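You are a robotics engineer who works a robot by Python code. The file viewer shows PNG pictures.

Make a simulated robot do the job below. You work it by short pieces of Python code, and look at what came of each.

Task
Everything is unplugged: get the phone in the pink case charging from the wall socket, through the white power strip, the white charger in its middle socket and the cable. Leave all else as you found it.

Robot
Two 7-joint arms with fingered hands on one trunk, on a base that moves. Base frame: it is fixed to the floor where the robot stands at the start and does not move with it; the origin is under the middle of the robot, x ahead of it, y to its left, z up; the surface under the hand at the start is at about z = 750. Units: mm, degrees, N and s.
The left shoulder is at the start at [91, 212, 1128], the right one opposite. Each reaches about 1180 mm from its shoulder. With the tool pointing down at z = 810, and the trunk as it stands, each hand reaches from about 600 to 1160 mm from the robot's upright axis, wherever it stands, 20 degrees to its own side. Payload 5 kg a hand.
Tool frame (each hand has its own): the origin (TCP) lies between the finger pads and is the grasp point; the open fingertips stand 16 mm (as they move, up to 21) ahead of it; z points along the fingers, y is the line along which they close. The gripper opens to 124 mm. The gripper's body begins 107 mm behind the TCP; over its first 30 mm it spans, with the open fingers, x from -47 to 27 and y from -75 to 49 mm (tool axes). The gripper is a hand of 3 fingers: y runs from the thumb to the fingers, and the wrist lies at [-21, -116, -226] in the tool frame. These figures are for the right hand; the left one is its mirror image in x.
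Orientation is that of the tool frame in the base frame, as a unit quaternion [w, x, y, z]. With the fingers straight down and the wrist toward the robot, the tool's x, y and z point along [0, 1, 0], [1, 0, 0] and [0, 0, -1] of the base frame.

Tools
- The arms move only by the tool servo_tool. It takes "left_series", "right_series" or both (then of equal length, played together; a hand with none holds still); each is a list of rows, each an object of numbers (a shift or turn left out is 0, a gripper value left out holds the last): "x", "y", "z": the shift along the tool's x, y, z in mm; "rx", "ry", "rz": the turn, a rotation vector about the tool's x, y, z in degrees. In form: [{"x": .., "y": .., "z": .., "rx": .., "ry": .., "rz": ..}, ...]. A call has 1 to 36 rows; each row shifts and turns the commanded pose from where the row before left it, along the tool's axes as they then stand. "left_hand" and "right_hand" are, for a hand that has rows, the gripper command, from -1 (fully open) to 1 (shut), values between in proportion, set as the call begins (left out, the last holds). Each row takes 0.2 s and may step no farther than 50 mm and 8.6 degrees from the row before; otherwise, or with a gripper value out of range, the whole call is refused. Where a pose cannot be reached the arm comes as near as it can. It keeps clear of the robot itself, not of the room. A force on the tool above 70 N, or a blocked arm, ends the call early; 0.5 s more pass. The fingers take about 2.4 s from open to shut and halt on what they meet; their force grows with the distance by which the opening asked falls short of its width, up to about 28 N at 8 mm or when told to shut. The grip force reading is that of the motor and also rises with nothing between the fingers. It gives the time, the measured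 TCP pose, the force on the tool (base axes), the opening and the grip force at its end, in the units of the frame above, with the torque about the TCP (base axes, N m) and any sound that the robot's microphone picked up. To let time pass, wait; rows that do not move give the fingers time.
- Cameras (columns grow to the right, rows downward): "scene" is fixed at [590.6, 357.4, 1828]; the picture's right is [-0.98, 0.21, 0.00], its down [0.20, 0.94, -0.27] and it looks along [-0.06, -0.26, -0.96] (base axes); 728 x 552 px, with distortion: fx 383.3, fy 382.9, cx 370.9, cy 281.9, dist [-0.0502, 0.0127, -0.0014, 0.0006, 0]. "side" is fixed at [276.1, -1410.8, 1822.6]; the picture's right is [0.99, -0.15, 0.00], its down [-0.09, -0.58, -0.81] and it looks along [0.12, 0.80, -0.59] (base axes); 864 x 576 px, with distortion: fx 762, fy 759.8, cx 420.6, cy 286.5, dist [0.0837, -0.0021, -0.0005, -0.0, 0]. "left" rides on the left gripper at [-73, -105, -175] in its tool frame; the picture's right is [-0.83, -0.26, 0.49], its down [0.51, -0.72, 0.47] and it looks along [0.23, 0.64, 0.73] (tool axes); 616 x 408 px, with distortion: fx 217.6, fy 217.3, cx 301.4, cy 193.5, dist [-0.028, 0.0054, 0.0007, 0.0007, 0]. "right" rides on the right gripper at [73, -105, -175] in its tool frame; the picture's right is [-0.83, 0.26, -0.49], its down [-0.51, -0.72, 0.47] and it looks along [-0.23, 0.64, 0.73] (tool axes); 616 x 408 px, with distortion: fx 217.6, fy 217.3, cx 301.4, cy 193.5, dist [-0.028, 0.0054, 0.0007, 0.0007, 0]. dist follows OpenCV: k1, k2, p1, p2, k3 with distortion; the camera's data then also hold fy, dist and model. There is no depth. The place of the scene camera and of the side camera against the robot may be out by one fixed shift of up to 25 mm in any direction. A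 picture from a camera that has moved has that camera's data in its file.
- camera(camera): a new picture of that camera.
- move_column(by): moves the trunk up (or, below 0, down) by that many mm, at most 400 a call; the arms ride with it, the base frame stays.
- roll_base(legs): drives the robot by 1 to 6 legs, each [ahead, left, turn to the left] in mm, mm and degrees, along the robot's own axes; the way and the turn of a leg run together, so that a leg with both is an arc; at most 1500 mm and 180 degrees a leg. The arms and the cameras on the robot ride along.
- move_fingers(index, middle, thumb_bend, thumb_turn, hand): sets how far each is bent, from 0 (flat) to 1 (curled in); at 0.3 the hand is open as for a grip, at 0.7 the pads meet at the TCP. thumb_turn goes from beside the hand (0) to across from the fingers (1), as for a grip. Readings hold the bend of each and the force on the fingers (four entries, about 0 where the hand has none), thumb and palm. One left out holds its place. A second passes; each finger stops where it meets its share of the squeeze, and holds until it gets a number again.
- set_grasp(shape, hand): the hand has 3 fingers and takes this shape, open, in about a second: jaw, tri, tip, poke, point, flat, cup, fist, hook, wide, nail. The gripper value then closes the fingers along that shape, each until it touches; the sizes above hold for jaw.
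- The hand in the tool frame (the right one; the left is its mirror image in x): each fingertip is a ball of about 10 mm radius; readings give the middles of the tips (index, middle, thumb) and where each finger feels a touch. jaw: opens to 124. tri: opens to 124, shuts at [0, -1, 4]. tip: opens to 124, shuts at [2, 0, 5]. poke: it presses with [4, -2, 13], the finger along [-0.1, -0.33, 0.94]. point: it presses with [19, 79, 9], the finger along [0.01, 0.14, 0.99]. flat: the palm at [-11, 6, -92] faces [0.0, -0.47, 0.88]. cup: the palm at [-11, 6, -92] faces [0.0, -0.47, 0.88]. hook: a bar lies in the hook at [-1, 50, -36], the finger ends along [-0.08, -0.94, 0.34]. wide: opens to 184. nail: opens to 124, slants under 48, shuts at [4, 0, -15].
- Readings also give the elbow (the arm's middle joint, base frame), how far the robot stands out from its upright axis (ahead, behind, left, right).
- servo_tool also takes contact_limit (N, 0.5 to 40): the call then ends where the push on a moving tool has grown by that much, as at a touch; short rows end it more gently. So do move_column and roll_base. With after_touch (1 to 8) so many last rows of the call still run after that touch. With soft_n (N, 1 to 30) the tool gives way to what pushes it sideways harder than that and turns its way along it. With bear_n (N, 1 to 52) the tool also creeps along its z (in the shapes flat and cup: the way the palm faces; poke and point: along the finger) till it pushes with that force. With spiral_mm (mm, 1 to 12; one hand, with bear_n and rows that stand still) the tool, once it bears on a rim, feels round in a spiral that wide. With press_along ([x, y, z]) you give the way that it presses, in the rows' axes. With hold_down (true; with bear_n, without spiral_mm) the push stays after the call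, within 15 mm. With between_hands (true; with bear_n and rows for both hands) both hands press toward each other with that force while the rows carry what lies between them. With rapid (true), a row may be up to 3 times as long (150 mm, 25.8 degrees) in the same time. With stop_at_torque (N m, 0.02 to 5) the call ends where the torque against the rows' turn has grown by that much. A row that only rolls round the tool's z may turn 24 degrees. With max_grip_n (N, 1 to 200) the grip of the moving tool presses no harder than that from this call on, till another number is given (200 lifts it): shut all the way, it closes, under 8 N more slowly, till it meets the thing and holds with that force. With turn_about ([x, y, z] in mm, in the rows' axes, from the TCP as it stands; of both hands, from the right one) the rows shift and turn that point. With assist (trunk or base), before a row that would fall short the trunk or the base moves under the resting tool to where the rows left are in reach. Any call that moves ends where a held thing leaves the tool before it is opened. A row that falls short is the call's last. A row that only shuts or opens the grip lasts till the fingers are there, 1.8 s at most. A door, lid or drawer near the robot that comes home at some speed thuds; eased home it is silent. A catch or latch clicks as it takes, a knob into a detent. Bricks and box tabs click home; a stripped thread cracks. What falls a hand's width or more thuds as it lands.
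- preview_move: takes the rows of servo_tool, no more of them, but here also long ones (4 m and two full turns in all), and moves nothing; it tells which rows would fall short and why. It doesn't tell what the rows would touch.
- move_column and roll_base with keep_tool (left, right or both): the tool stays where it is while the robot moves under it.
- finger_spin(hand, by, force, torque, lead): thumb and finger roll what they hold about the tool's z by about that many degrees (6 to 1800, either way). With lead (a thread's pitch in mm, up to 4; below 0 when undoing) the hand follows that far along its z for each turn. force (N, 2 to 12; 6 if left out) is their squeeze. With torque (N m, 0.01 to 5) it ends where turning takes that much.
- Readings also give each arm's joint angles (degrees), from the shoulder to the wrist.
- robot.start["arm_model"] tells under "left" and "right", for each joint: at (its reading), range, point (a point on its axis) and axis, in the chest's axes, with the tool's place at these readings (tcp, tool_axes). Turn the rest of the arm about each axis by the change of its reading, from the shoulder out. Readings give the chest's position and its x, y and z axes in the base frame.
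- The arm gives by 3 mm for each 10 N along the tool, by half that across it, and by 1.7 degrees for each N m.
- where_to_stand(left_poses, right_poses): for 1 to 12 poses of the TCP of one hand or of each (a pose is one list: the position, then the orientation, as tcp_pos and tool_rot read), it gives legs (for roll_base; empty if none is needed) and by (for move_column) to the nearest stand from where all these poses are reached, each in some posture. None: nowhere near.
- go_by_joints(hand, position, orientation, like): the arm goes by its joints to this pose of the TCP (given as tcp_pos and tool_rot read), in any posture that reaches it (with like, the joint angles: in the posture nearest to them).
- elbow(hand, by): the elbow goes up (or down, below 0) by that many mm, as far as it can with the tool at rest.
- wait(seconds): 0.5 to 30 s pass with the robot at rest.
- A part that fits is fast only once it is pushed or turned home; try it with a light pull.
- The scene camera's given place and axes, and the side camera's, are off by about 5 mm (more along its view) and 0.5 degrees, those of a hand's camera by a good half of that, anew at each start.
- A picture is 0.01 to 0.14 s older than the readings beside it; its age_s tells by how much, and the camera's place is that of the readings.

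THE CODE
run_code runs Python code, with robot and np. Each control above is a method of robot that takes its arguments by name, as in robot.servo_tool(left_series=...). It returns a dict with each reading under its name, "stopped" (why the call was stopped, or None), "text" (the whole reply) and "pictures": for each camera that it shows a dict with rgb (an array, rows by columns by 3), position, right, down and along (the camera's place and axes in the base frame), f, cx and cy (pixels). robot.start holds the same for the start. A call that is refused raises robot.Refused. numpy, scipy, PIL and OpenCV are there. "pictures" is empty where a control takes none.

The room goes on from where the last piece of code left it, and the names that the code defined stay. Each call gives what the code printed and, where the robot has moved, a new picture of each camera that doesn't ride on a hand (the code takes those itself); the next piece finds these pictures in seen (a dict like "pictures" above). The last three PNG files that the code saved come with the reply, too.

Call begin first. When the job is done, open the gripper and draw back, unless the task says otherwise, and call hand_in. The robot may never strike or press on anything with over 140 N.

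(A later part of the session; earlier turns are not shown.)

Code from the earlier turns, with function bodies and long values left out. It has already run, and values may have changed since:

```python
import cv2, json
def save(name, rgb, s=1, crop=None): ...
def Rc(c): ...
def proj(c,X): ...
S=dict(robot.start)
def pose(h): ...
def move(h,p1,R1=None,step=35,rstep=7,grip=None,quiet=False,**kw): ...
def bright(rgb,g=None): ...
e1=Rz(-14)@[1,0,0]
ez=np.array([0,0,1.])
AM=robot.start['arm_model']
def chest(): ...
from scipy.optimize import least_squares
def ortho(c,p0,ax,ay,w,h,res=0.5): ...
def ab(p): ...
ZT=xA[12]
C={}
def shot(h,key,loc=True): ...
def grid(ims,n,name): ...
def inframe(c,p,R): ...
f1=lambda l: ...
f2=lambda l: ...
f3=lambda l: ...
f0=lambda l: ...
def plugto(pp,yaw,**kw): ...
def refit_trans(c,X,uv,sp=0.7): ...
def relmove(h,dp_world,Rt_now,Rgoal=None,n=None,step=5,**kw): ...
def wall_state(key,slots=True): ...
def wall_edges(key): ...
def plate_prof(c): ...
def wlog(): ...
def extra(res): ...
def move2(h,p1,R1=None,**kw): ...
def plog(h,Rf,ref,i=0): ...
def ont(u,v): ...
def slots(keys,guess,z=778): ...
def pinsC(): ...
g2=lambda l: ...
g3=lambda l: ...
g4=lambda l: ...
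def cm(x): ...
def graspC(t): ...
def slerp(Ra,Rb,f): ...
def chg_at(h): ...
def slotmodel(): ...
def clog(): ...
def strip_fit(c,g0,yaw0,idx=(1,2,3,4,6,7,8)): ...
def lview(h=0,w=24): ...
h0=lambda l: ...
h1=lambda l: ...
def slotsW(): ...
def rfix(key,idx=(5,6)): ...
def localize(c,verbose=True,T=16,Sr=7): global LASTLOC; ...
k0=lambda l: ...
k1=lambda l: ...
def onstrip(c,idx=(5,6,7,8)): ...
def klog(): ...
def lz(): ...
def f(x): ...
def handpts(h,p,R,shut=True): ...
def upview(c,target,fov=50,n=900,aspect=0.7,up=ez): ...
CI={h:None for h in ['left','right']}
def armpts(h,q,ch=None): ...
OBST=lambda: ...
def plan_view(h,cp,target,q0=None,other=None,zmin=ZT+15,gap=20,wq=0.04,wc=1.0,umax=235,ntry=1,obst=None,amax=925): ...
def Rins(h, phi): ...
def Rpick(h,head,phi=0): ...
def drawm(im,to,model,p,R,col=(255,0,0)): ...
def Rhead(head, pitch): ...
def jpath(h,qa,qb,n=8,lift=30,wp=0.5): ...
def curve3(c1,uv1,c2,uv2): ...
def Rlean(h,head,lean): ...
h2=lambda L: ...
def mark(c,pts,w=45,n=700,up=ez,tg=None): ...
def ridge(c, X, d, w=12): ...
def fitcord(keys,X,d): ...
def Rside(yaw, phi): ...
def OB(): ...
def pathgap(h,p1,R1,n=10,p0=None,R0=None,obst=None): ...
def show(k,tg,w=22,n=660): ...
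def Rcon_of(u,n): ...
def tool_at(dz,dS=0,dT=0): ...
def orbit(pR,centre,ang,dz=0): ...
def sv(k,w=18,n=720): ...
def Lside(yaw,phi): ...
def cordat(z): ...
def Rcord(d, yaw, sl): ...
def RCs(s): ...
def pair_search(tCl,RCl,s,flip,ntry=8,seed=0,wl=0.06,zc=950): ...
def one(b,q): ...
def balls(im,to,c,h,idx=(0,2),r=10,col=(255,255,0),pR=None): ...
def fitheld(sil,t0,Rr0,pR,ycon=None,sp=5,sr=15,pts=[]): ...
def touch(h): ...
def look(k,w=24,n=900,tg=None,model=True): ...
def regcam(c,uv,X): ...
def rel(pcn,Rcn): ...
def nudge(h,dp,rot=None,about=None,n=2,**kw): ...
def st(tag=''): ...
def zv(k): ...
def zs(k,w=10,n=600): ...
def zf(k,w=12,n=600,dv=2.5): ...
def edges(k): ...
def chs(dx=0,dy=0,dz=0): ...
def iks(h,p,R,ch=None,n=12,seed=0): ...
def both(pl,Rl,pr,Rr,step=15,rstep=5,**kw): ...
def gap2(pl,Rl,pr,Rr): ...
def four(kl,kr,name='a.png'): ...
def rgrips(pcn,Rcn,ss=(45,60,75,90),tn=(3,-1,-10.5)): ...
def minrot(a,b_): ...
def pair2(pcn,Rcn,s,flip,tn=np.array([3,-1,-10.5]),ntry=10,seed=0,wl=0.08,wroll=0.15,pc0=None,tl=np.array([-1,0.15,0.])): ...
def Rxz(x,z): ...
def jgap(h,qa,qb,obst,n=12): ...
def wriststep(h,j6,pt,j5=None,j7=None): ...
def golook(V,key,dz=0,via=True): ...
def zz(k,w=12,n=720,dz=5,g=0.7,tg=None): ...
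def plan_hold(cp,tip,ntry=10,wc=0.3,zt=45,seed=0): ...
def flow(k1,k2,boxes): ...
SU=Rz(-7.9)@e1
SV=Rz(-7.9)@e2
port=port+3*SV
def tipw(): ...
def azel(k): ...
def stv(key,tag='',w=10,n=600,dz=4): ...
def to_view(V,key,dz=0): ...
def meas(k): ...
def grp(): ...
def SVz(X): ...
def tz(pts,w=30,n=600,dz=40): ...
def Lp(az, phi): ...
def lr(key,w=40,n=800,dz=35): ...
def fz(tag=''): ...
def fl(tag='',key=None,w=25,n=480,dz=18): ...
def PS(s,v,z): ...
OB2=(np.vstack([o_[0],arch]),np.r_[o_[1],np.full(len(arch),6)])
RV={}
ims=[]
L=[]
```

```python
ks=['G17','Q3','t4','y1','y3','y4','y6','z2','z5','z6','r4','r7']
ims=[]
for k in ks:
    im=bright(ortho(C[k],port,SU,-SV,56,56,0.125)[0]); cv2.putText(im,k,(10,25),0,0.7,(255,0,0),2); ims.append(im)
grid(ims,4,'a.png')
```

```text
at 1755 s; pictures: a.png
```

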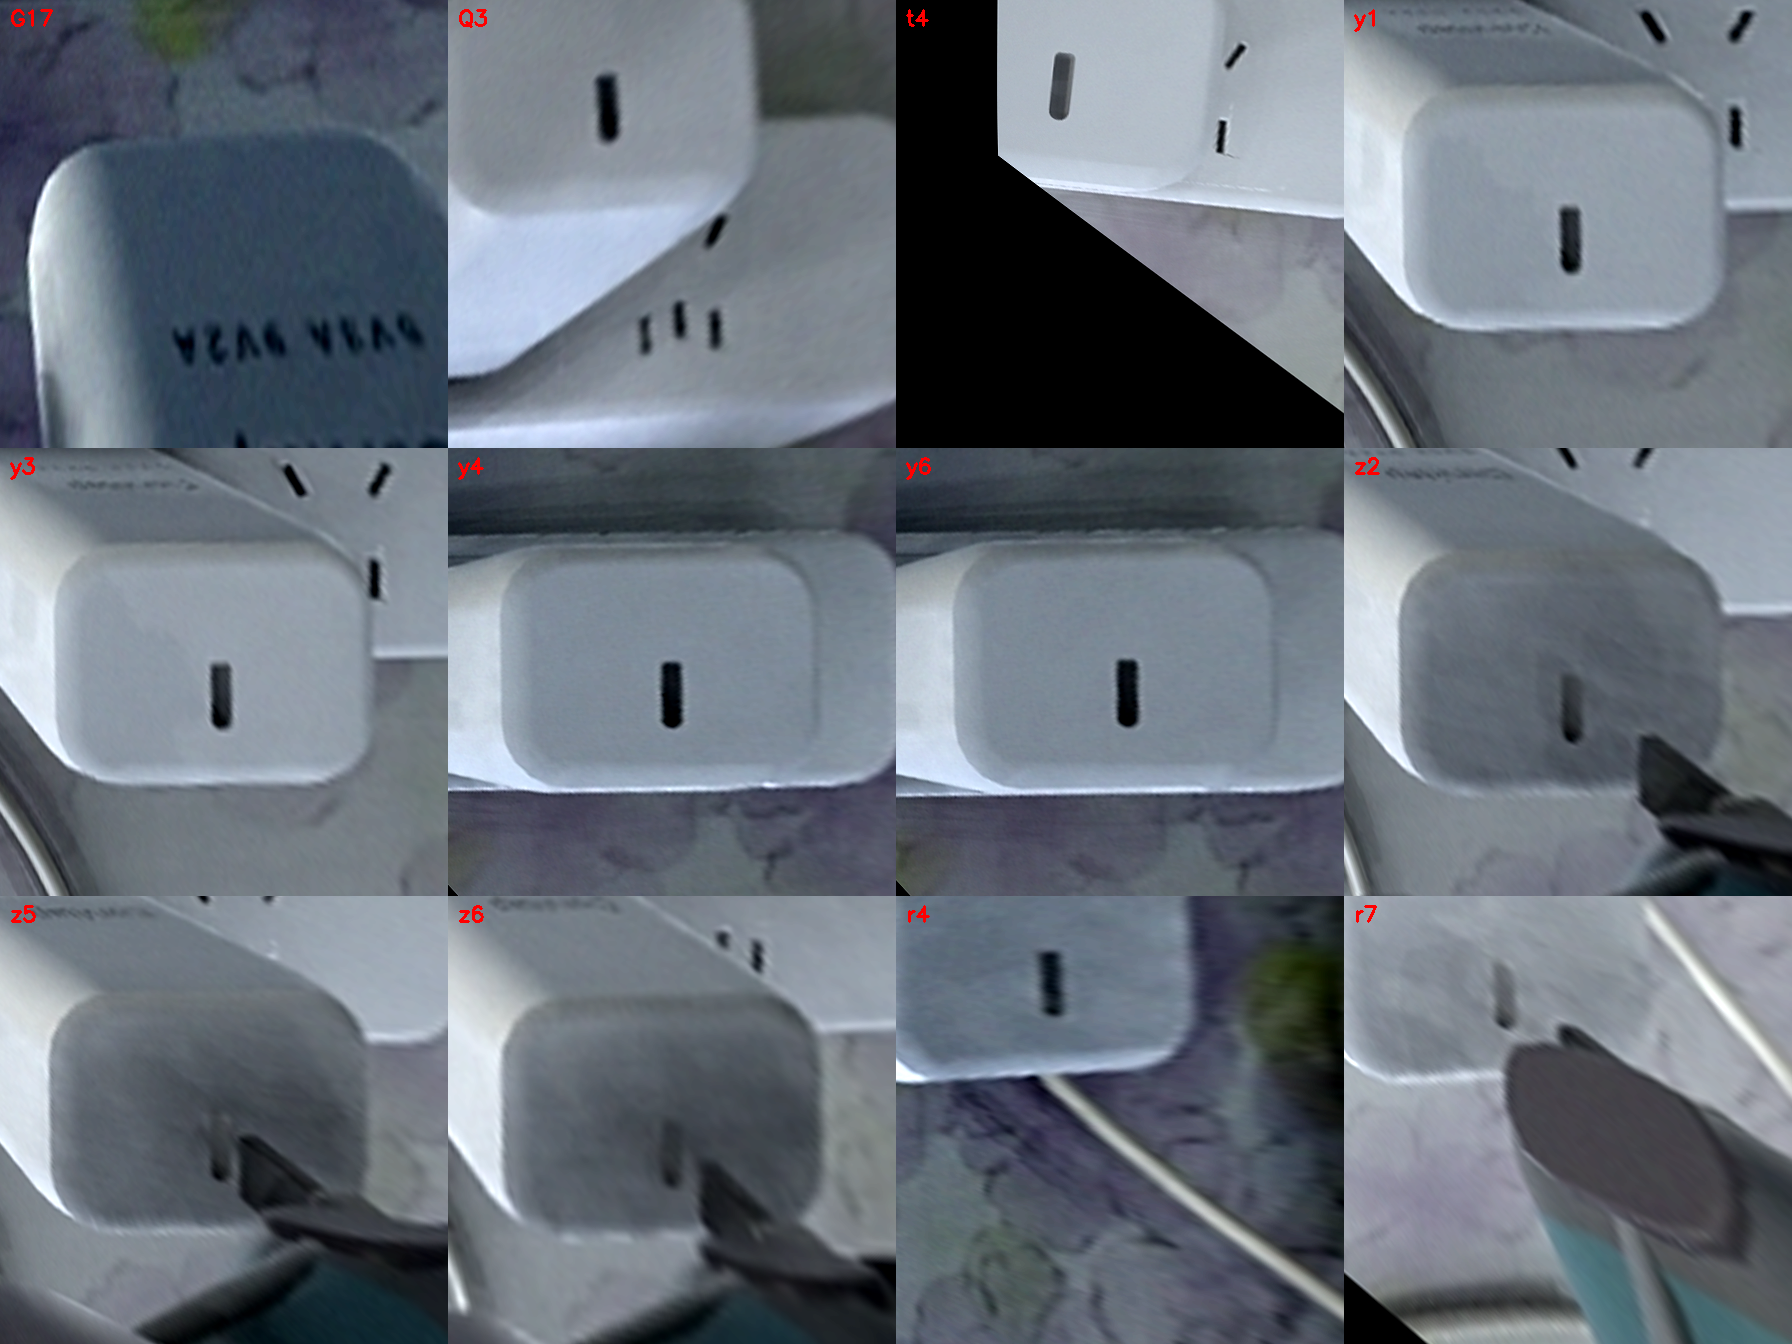

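```python
a=bright(ortho(C['t4'],port-7.2*SU+17.3*SV,SU,-SV,14,14,0.02)[0]); b=bright(ortho(C['y4'],port-3*SV,SU,-SV,14,14,0.02)[0])
grid([a,b],2,'a.png')
ims=[zz(k,w=6,n=720,dz=1.5,g=1.0)[0] for k in ['r0','s5']]; grid(ims,2,'b.png')
```

```text
at 1755 s; pictures: a.png, b.png
```

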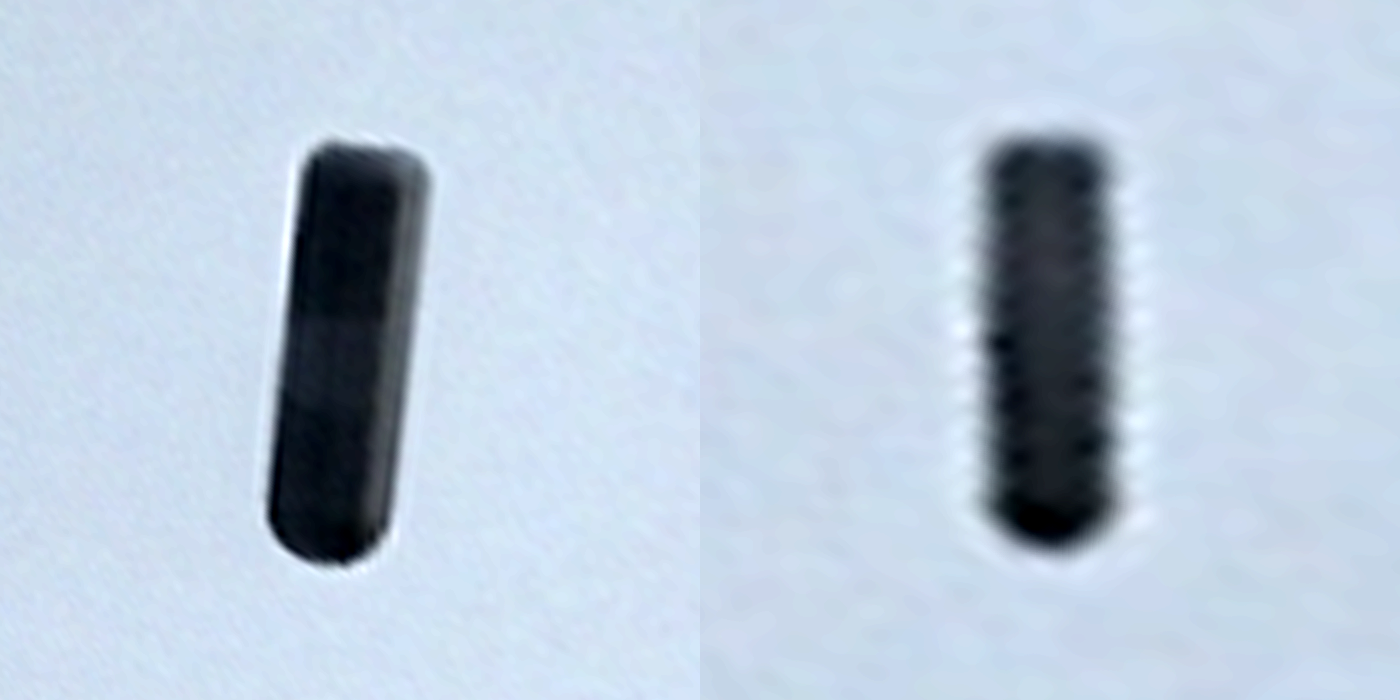

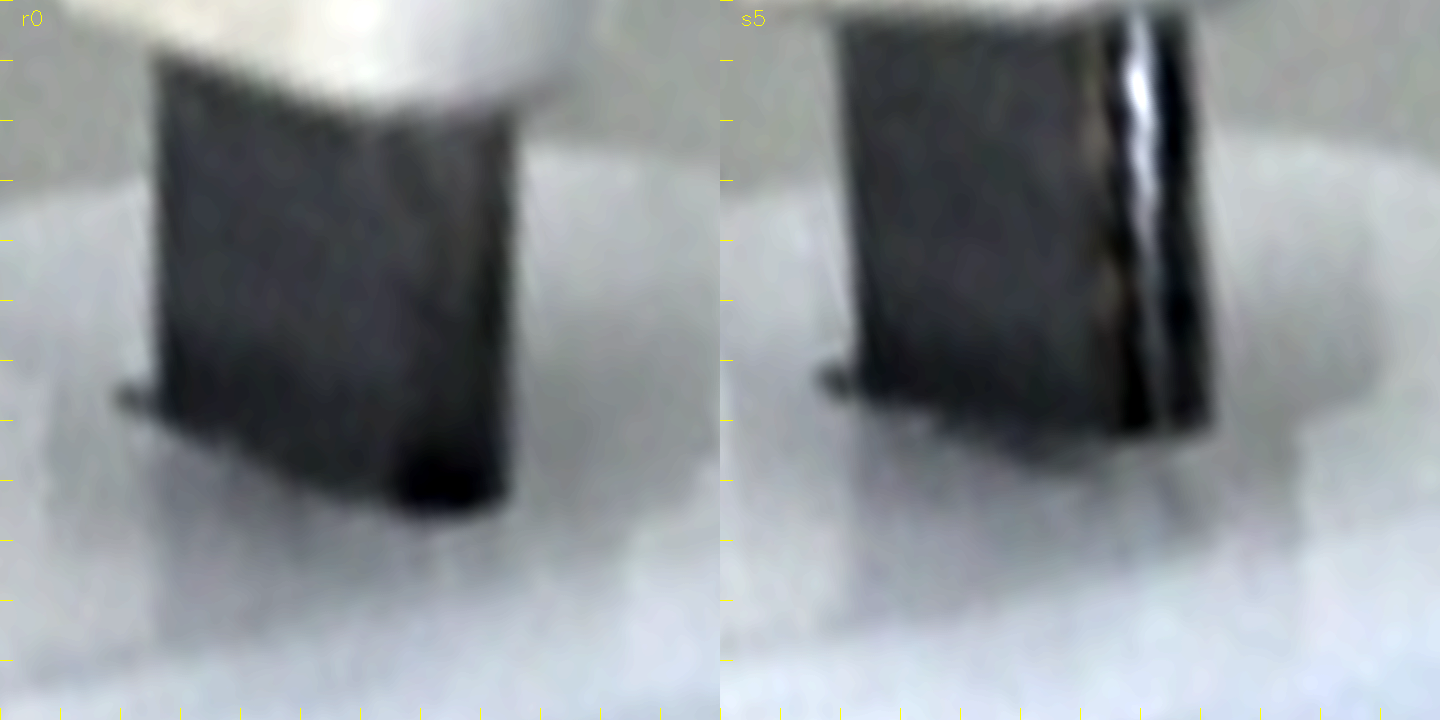

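```python
ims=[]
for i in range(3):
    nudge('left',0.7*ez); ims.append(fl(i,'t%d_'%i,w=10,n=600,dz=5))
grid(ims,3,'a.png')
```

```text
0 F S -0.2 V -0.1 z 0.1 at [-0.3 10.9 43.7] [] [-4.4, 4.9, 5.3] [0.5, -9.5, 3.7] []
1 F S -0.1 V 0.4 z -0.3 at [-0.9 11.  44.5] [] [-4.4, 4.9, 5.3] [0.5, -9.5, 3.7] []
2 F S -0.0 V 0.1 z -0.1 at [-1.3 11.1 44.2] [] [-4.4, 4.9, 5.3] [0.5, -9.5, 3.7] []
at 1760 s; pictures: scene, side, a.png
```

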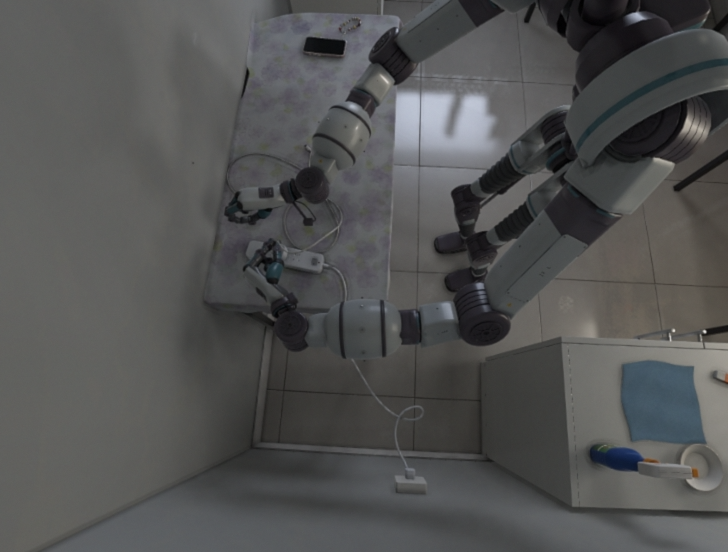

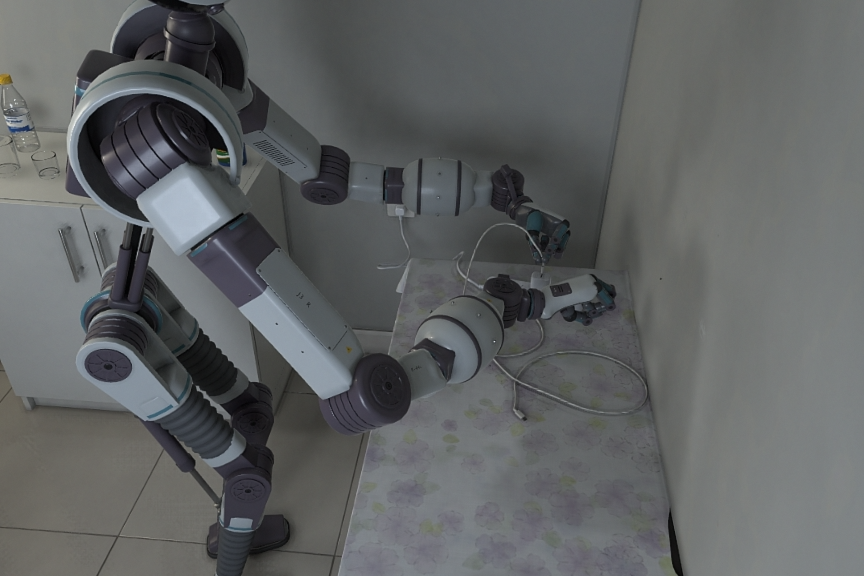

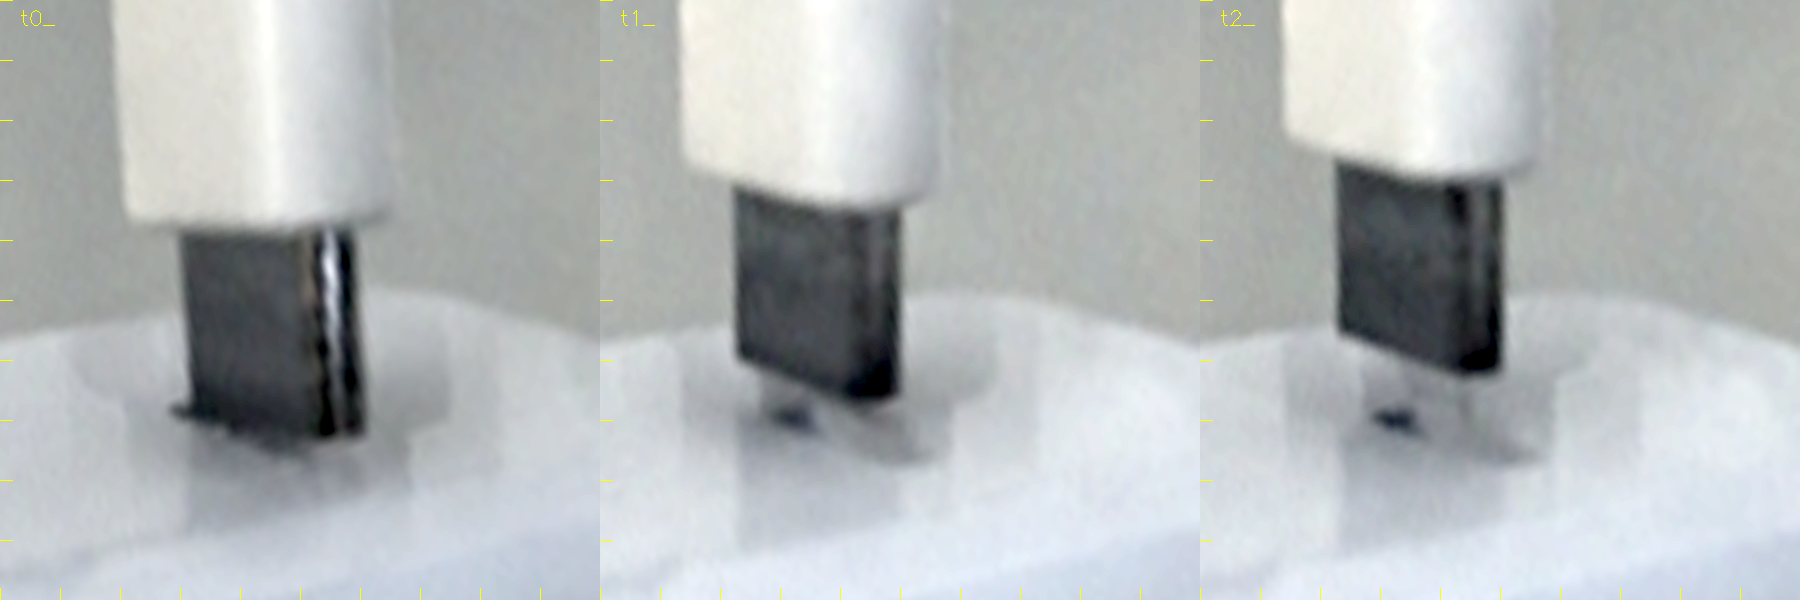

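```python
def plan_view2(h,cp,target,q0=None,zmin=ZT+22,gap=18,wq=0.04,ntry=6,obst=None,amax=925,j6=-15,umax=235):
    o='left' if h=='right' else 'right'; ch=chest(); _,_,P2,r2=armpts(o,np.array(S[o+'_joint angles']),ch)
    Po,ro=OBST() if obst is None else obst; P2=np.vstack([P2,Po]); r2=np.r_[r2,ro]
    lo,hi=np.array(AM[h]['range']).T; q0=np.array(S[h+'_joint angles'] if q0 is None else q0,float); ci=CI[h]; Rci=Rc(ci)
    def f(q):
        p,R,P,r=armpts(h,q,ch); cpos=p+R@ci['position']
        y=Rci.T@(R.T@(target-cpos)); y=y/np.linalg.norm(y); sx=1 if h=='right' else -1
        au=np.degrees(np.arctan2(sx*y[0],y[2])); av=np.degrees(np.arcsin(y[1]))
        D=np.linalg.norm(P[:,None]-P2[None],axis=2)-r[:,None]-r2[None]
        return np.r_[(cpos-cp),3*max(0,au-np.degrees(np.arctan((umax-301)/217))),3*max(0,-47-au),3*max(0,abs(av)-27),3*np.maximum(0,gap-D.min(1)),3*np.maximum(0,zmin-(P[:,2]-r)),3*np.maximum(0,P@e1+r-amax),2*np.maximum(0,12-np.minimum(q-lo,hi-q)),wq*(q-q0),2*max(0,q[5]-j6)]
    out=[]; rng=np.random.default_rng(0)
    for i in range(ntry):
        qs=np.clip(q0+(rng.normal(size=7)*[10,10,20,10,30,20,30] if i else 0),lo+1,hi-1); s=least_squares(f,qs,bounds=(lo,hi),max_nfev=80); out.append((s.cost,s.x,s.fun))
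    out.sort(key=lambda a:a[0]); cost,q,fun=out[0]; p,R,P,r=armpts(h,q,ch); D=np.linalg.norm(P[:,None]-P2[None],axis=2)-r[:,None]-r2[None]
    print(h,'cost %.0f'%cost,'camerr',fun[:3].round(0),'tcp',ab(p).round(0),'q',q.round(0),'gap %.0f zmin %.0f'%(D.min(),(P[:,2]-r).min()),'el',ab(P[-1]).round(0),'uv',proj(ci,R.T@(target-p)).round(0))
    return p,R,q
shot('left','u0l',loc=False); save('a.png',bright(C['u0l']['rgb']),2); save('b.png',bright(seen['scene']['rgb']),5,crop=(220,140,380,290))
RV['C']=(*pose('right'),np.array(S['right_joint angles']))
RV['A']=plan_view2('right',PS(0,-100,30),port+6*ez,obst=OB2)
RV['E']=plan_view2('right',PS(-88,-42,28),port+6*ez,obst=OBST())
pathgap('right',RV['A'][0],RV['A'][1],obst=OB2); pathgap('right',RV['E'][0],RV['E'][1])
```

```text
right cost 2 camerr [-0.  0.  0.] tcp [903. 139. 879.] q [ 73.  26. -79.  75. -77. -15.  91.] gap 18 zmin 829 el [ 530. -420. 1056.] uv [163.  64.]
right cost 0 camerr [ 0. -0.  0.] tcp [866.  70. 820.] q [ 55.  21. -64.  83. -49. -50.  91.] gap 18 zmin 795 el [ 439. -407.  951.] uv [222. 207.]
path gap 18 zmin 772 amax 925 rot 70
path gap 18 zmin 772 amax 907 rot 12
at 1760 s; pictures: a.png, b.png
```

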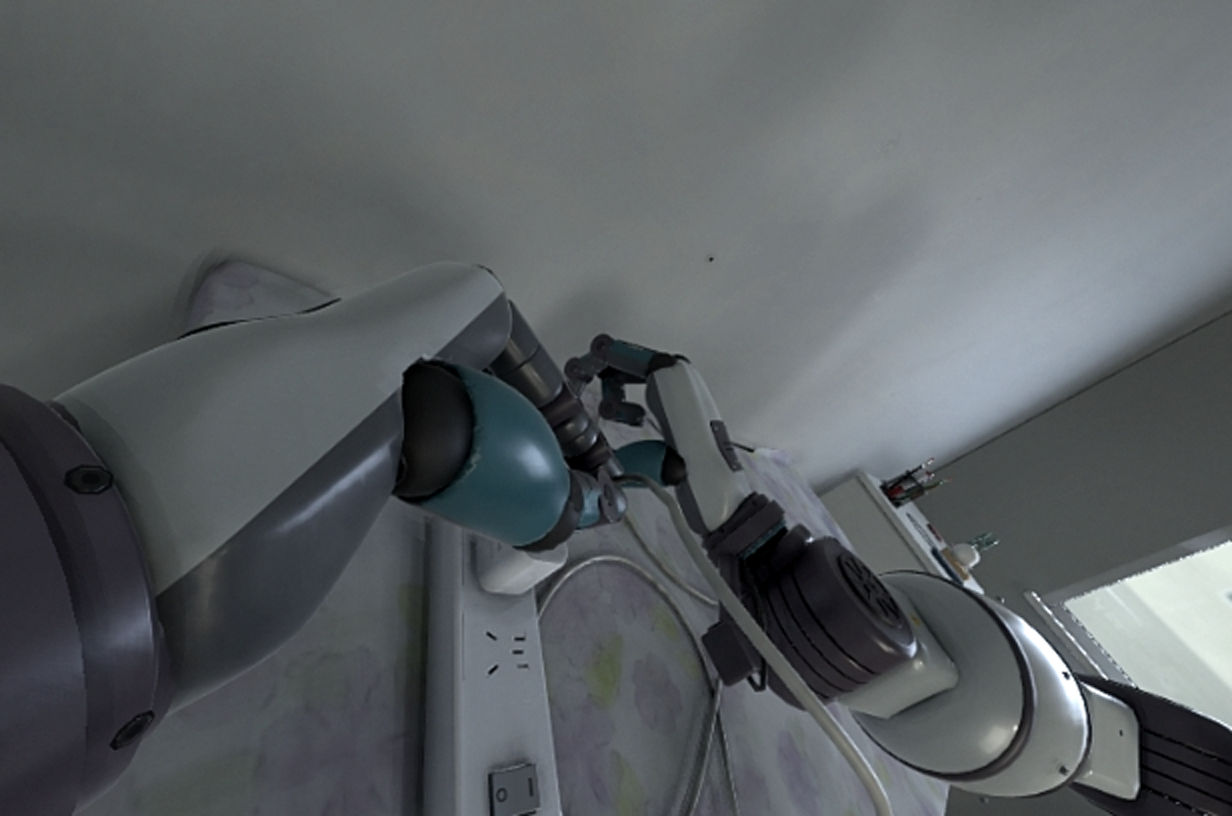

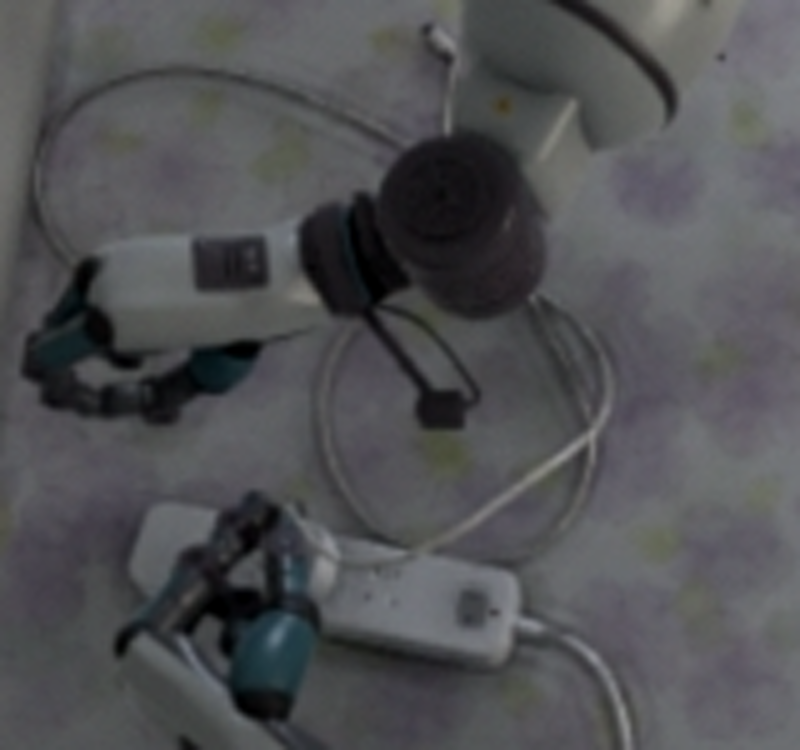

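```python
def rview(nm,key,w=10,n=600,dz=5):
    p,R=RV[nm][:2]; move('right',p,R,step=25,rstep=6,quiet=True); im=fl(nm,key,w=w,n=n,dz=dz); azel(key); print(np.round(S['right_joint angles']),S['right_mean force']); return im
a=rview('A','u1'); b=zz('u1',w=28,n=600,dz=20)[0]; grid([a,b],2,'a.png')
```

```text
A F S -0.3 V -0.1 z -0.2 at [-1.3 11.  44.2] [] [-4.4, 4.9, 5.3] [0.5, -9.5, 3.7] []
u1 d 102 az -179.9 el 16.8
[ 73.  25. -80.  75. -79. -15.  93.] [0.04, 0.23, -0.21]
at 1764 s; pictures: scene, side, a.png
```

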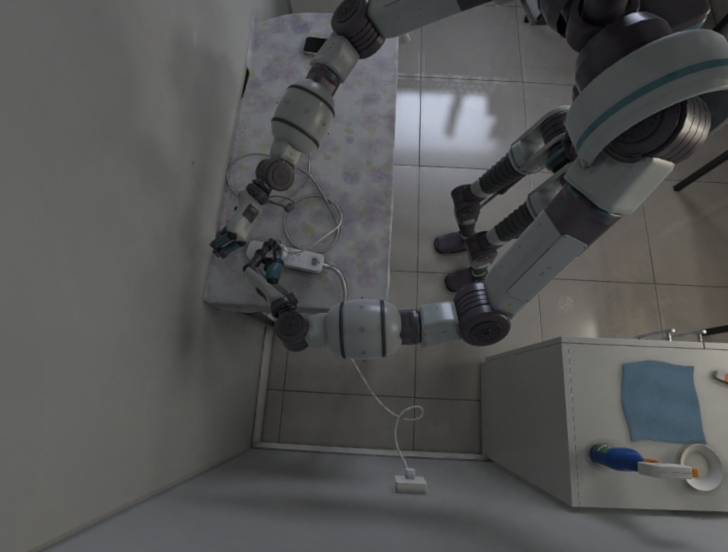

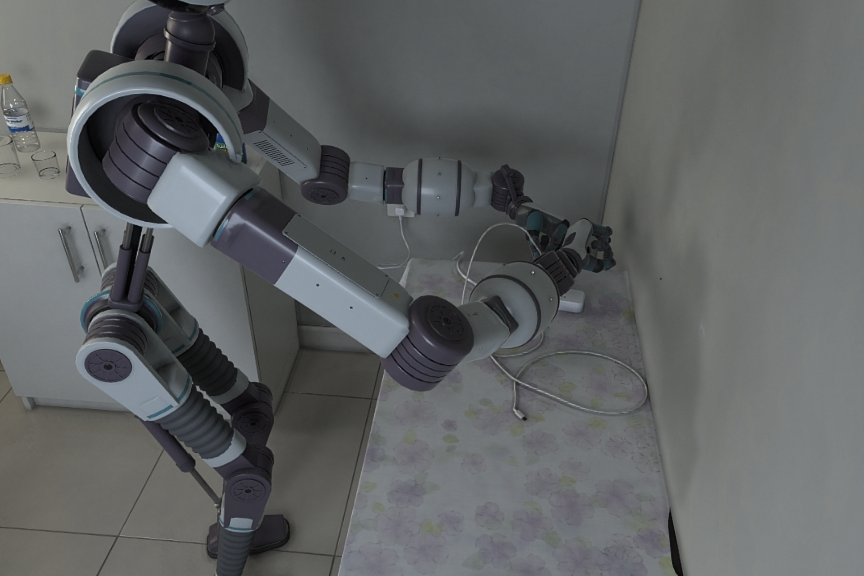

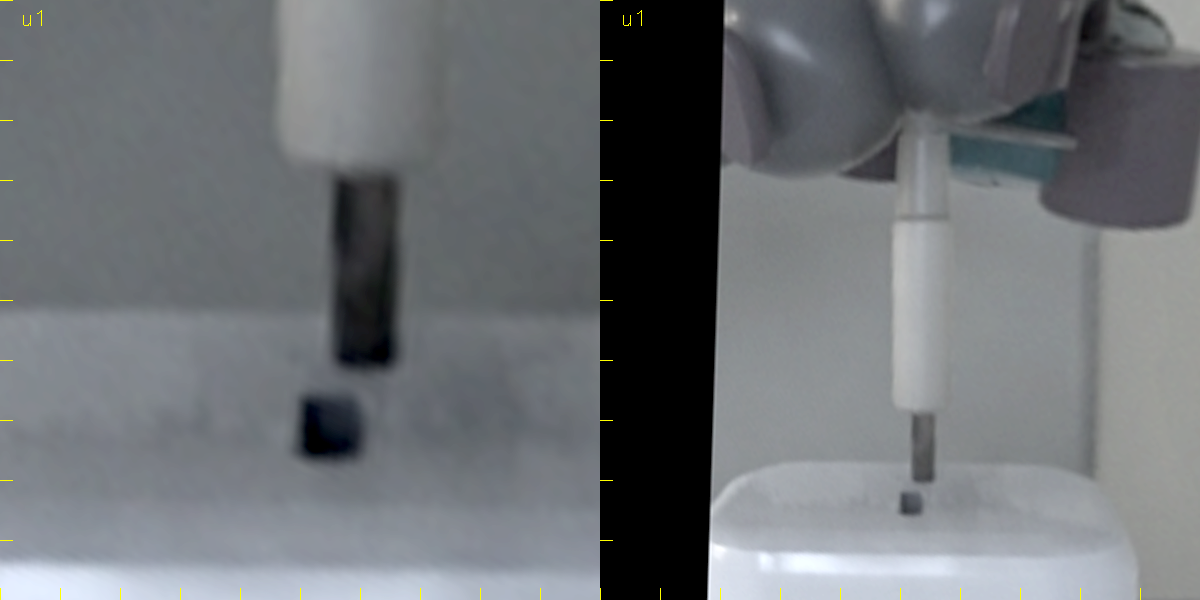

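```python
nudge('left',-1.2*SU-3.4*SV-0.8*ez,n=3)
a=fl('A','u2',w=10,n=600,dz=5); b=rview('C','u3'); grid([a,b],2,'a.png')
```

```text
A F S 0.1 V -0.4 z 0.1 at [-2.4  7.6 44.5] [] [-4.4, 4.9, 5.3] [0.5, -9.5, 3.7] []
C F S 0.1 V 0.1 z -0.1 at [-2.4  7.6 44.5] [] [-4.4, 4.9, 5.3] [0.5, -9.5, 3.7] []
u3 d 102 az 142.0 el 17.2
[ 54.  24. -62.  83. -44. -50.  99.] [0.14, 0.25, 0.14]
at 1770 s; pictures: scene, side, a.png
```

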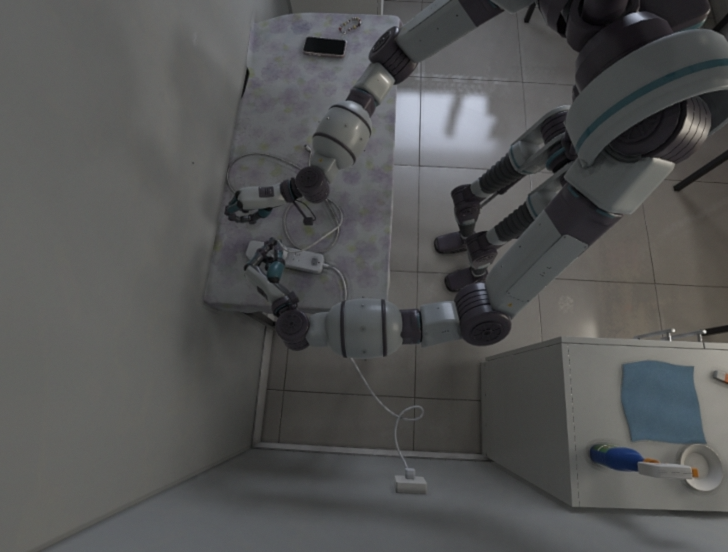

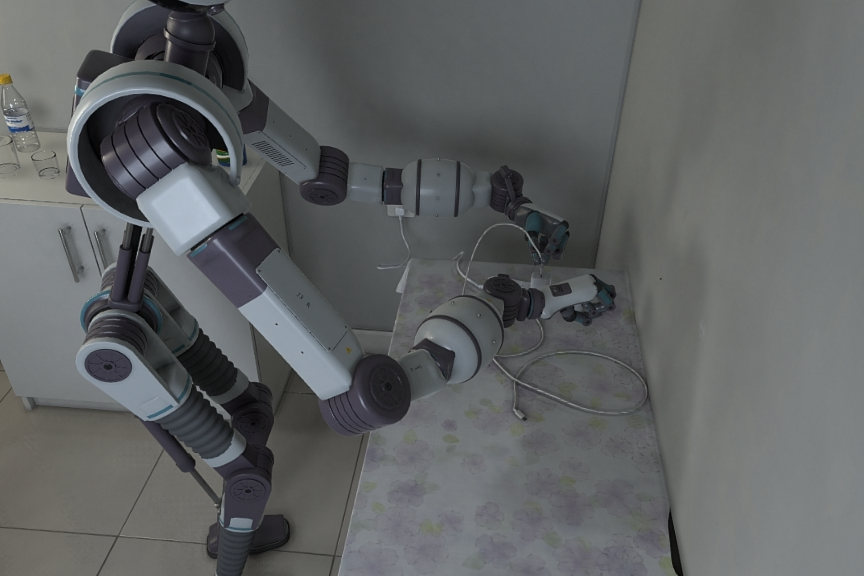

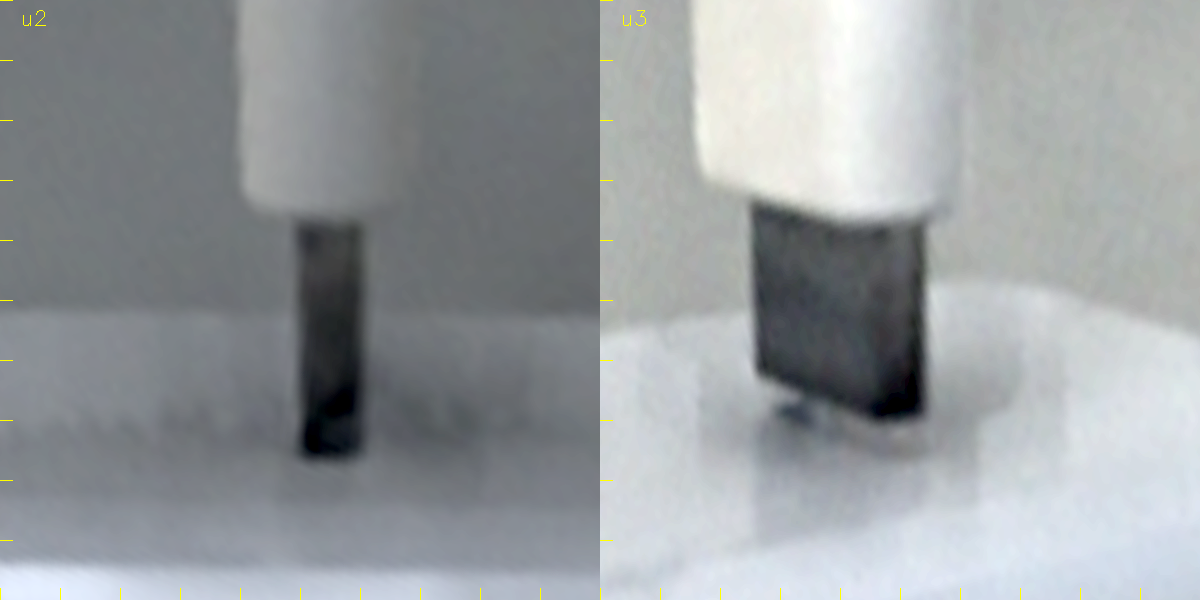

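```python
nudge('left',-0.9*SV-0.3*ez); a=fl('C','u4',w=7,n=600,dz=2)
grid([zz('t0_',w=7,n=600,dz=2)[0],zz('u3',w=7,n=600,dz=2)[0],a],3,'a.png')
```

```text
C F S -0.2 V 0.0 z -0.2 at [-3.2  6.8 44. ] [] [-4.4, 4.9, 5.3] [0.5, -9.5, 3.7] []
at 1771 s; pictures: scene, side, a.png
```

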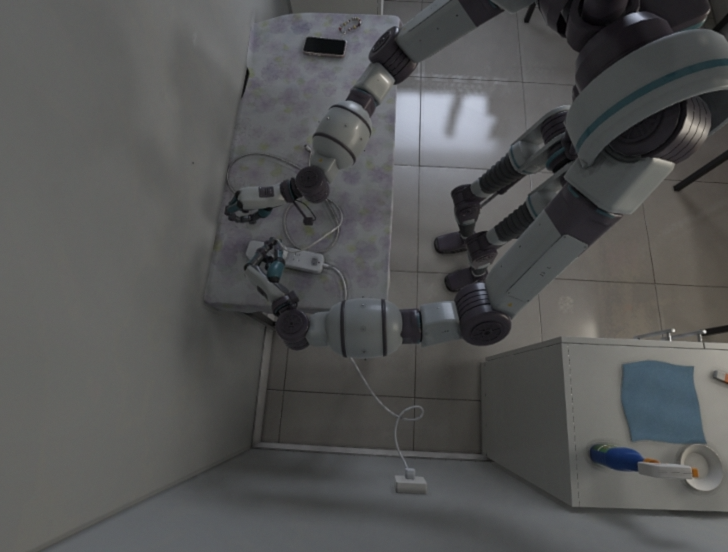

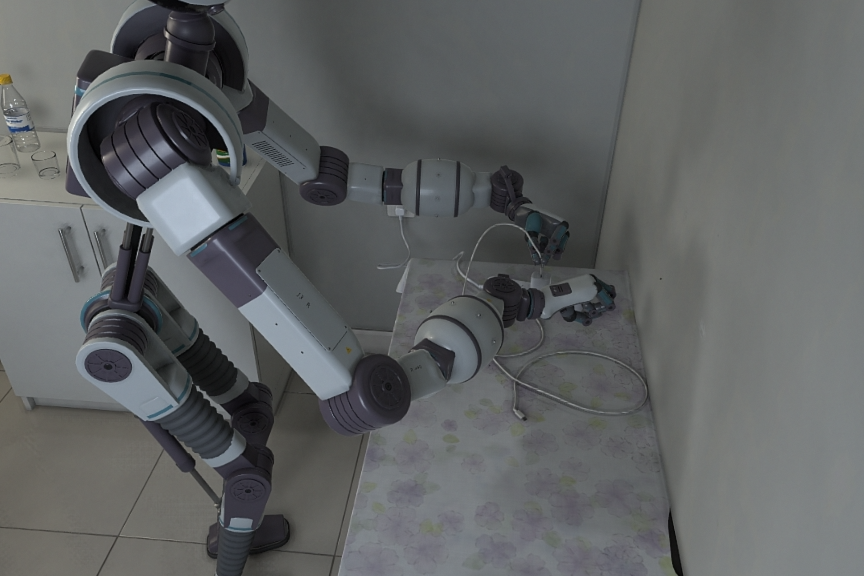

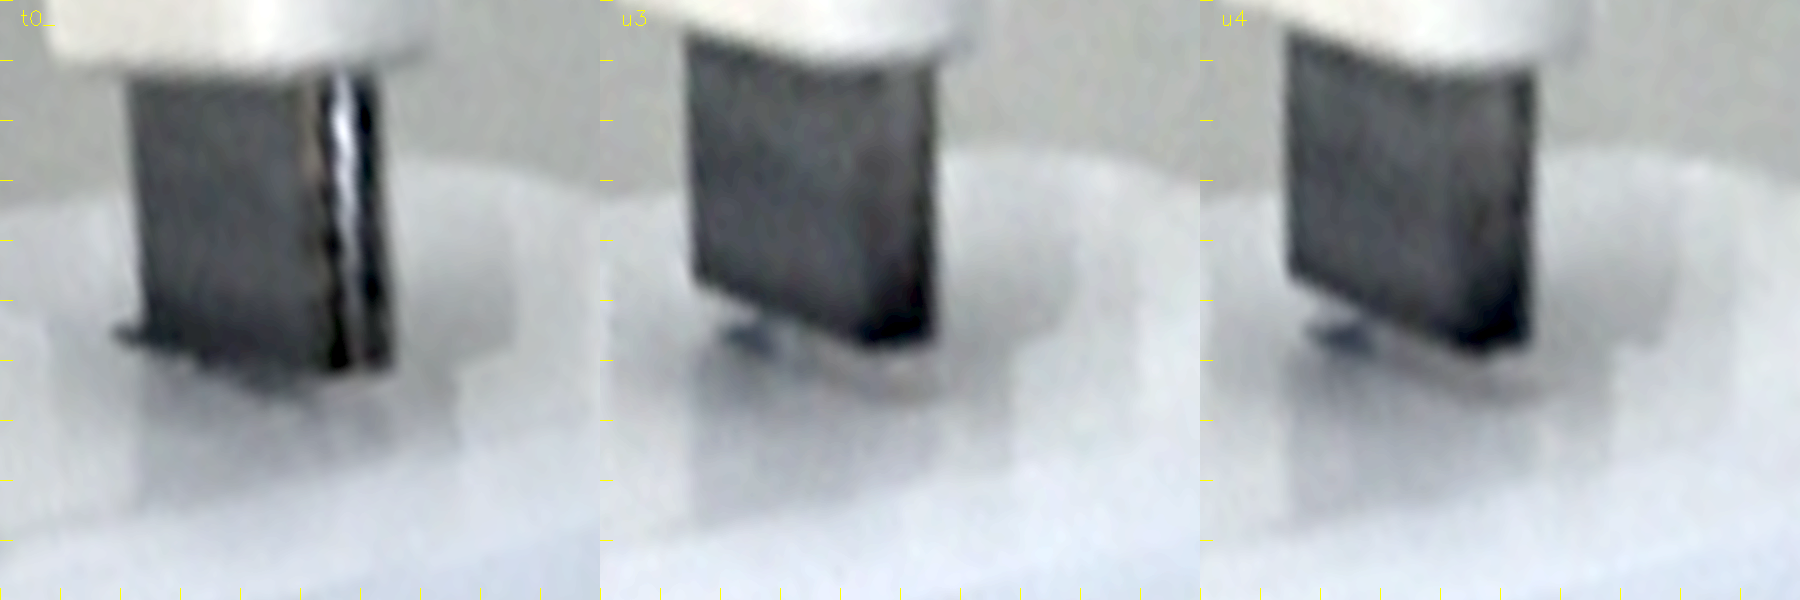

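```python
a=rview('A','u5',w=7,dz=2); grid([zz('u1',w=7,n=600,dz=2)[0],zz('u2',w=7,n=600,dz=2)[0],a],3,'a.png')
```

```text
A F S -0.5 V -0.3 z 0.1 at [-3.1  6.7 43.8] [] [-4.4, 4.9, 5.3] [0.5, -9.5, 3.7] []
u5 d 104 az 178.0 el 15.5
[ 73.  26. -79.  75. -77. -16.  91.] [0.17, 0.1, -0.11]
at 1775 s; pictures: scene, side, a.png
```

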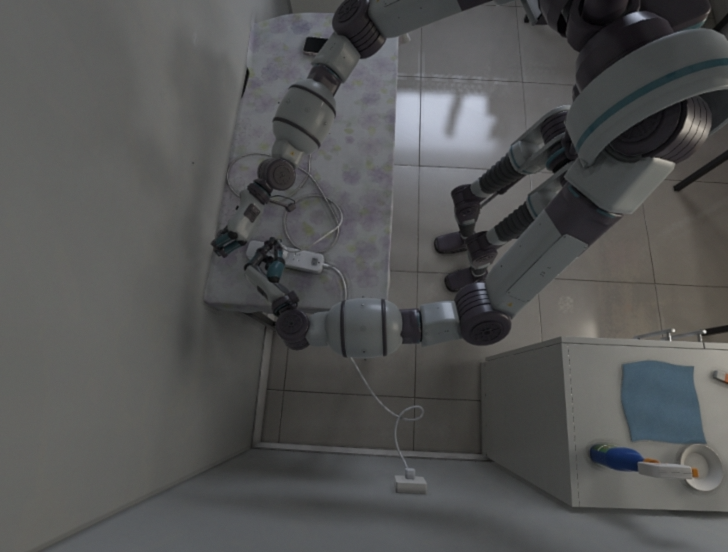

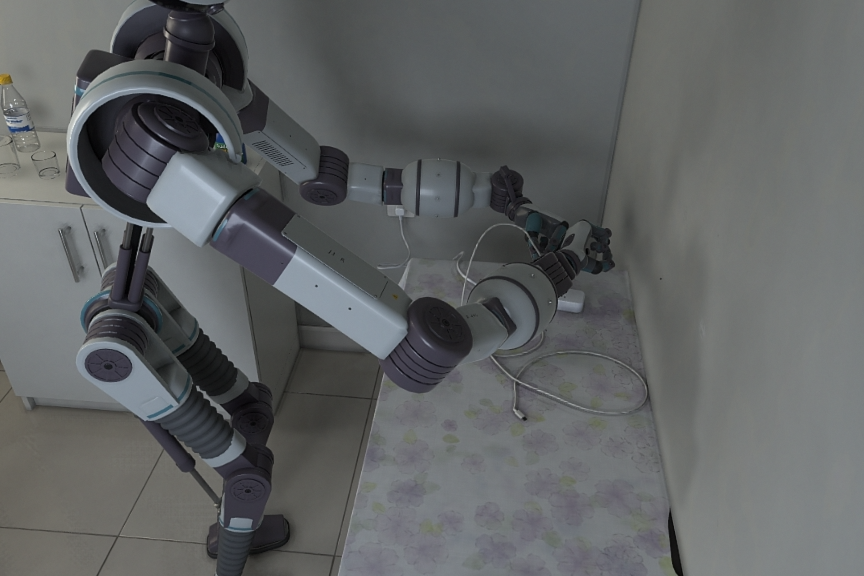

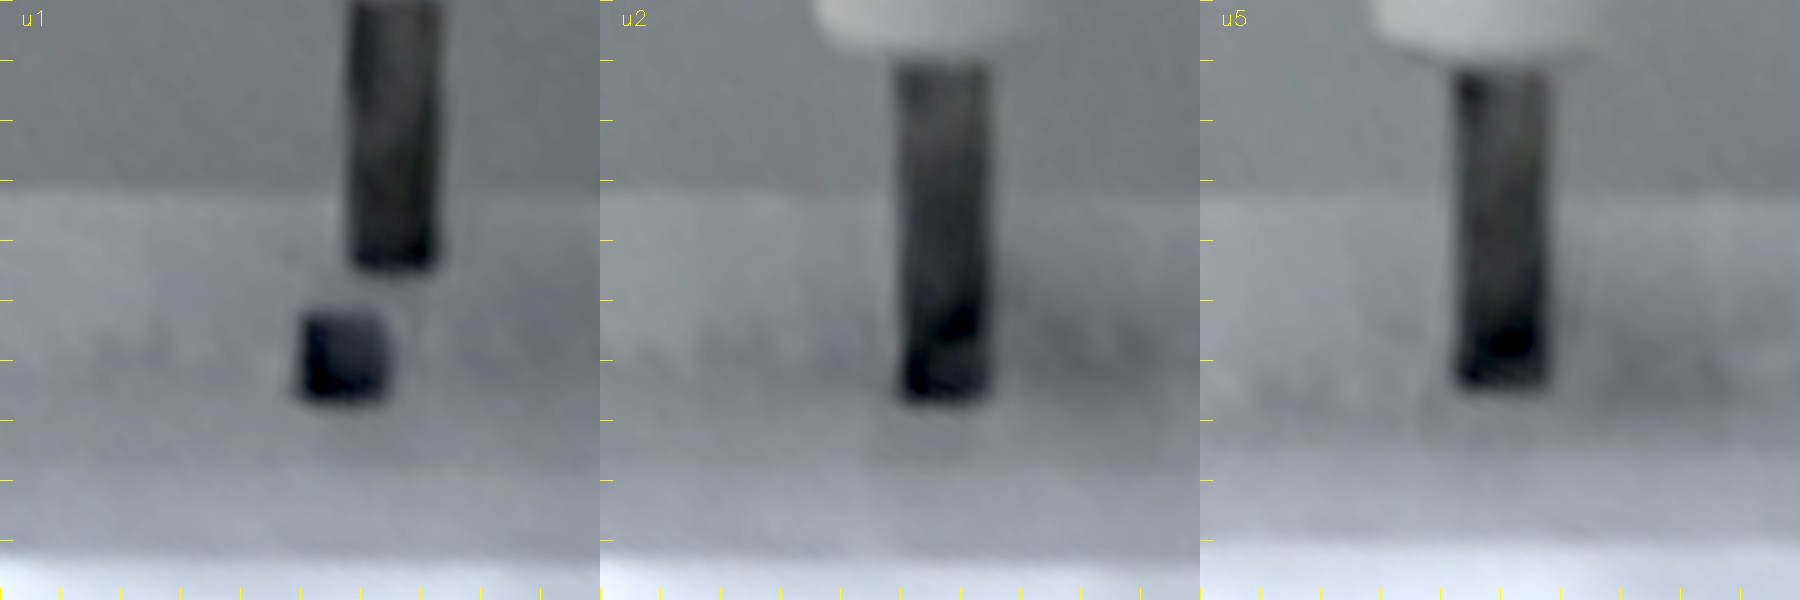

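```python
nudge('left',-0.6*SV); a=fl('A','u6',w=7,n=600,dz=2); b=rview('C','u7',w=7,dz=2); grid([a,b],2,'a.png')
```

```text
A F S -0.3 V 0.0 z 0.1 at [-2.6  4.8 44. ] [] [-4.4, 4.9, 5.3] [0.5, -9.5, 3.7] []
C F S 0.2 V -0.0 z 0.1 at [-2.6  4.8 44. ] [] [-4.4, 4.9, 5.3] [0.5, -9.5, 3.7] []
u7 d 102 az 142.3 el 16.4
[ 53.  24. -61.  83. -44. -49.  99.] [0.12, -0.03, 0.22]
at 1781 s; pictures: scene, side, a.png
```

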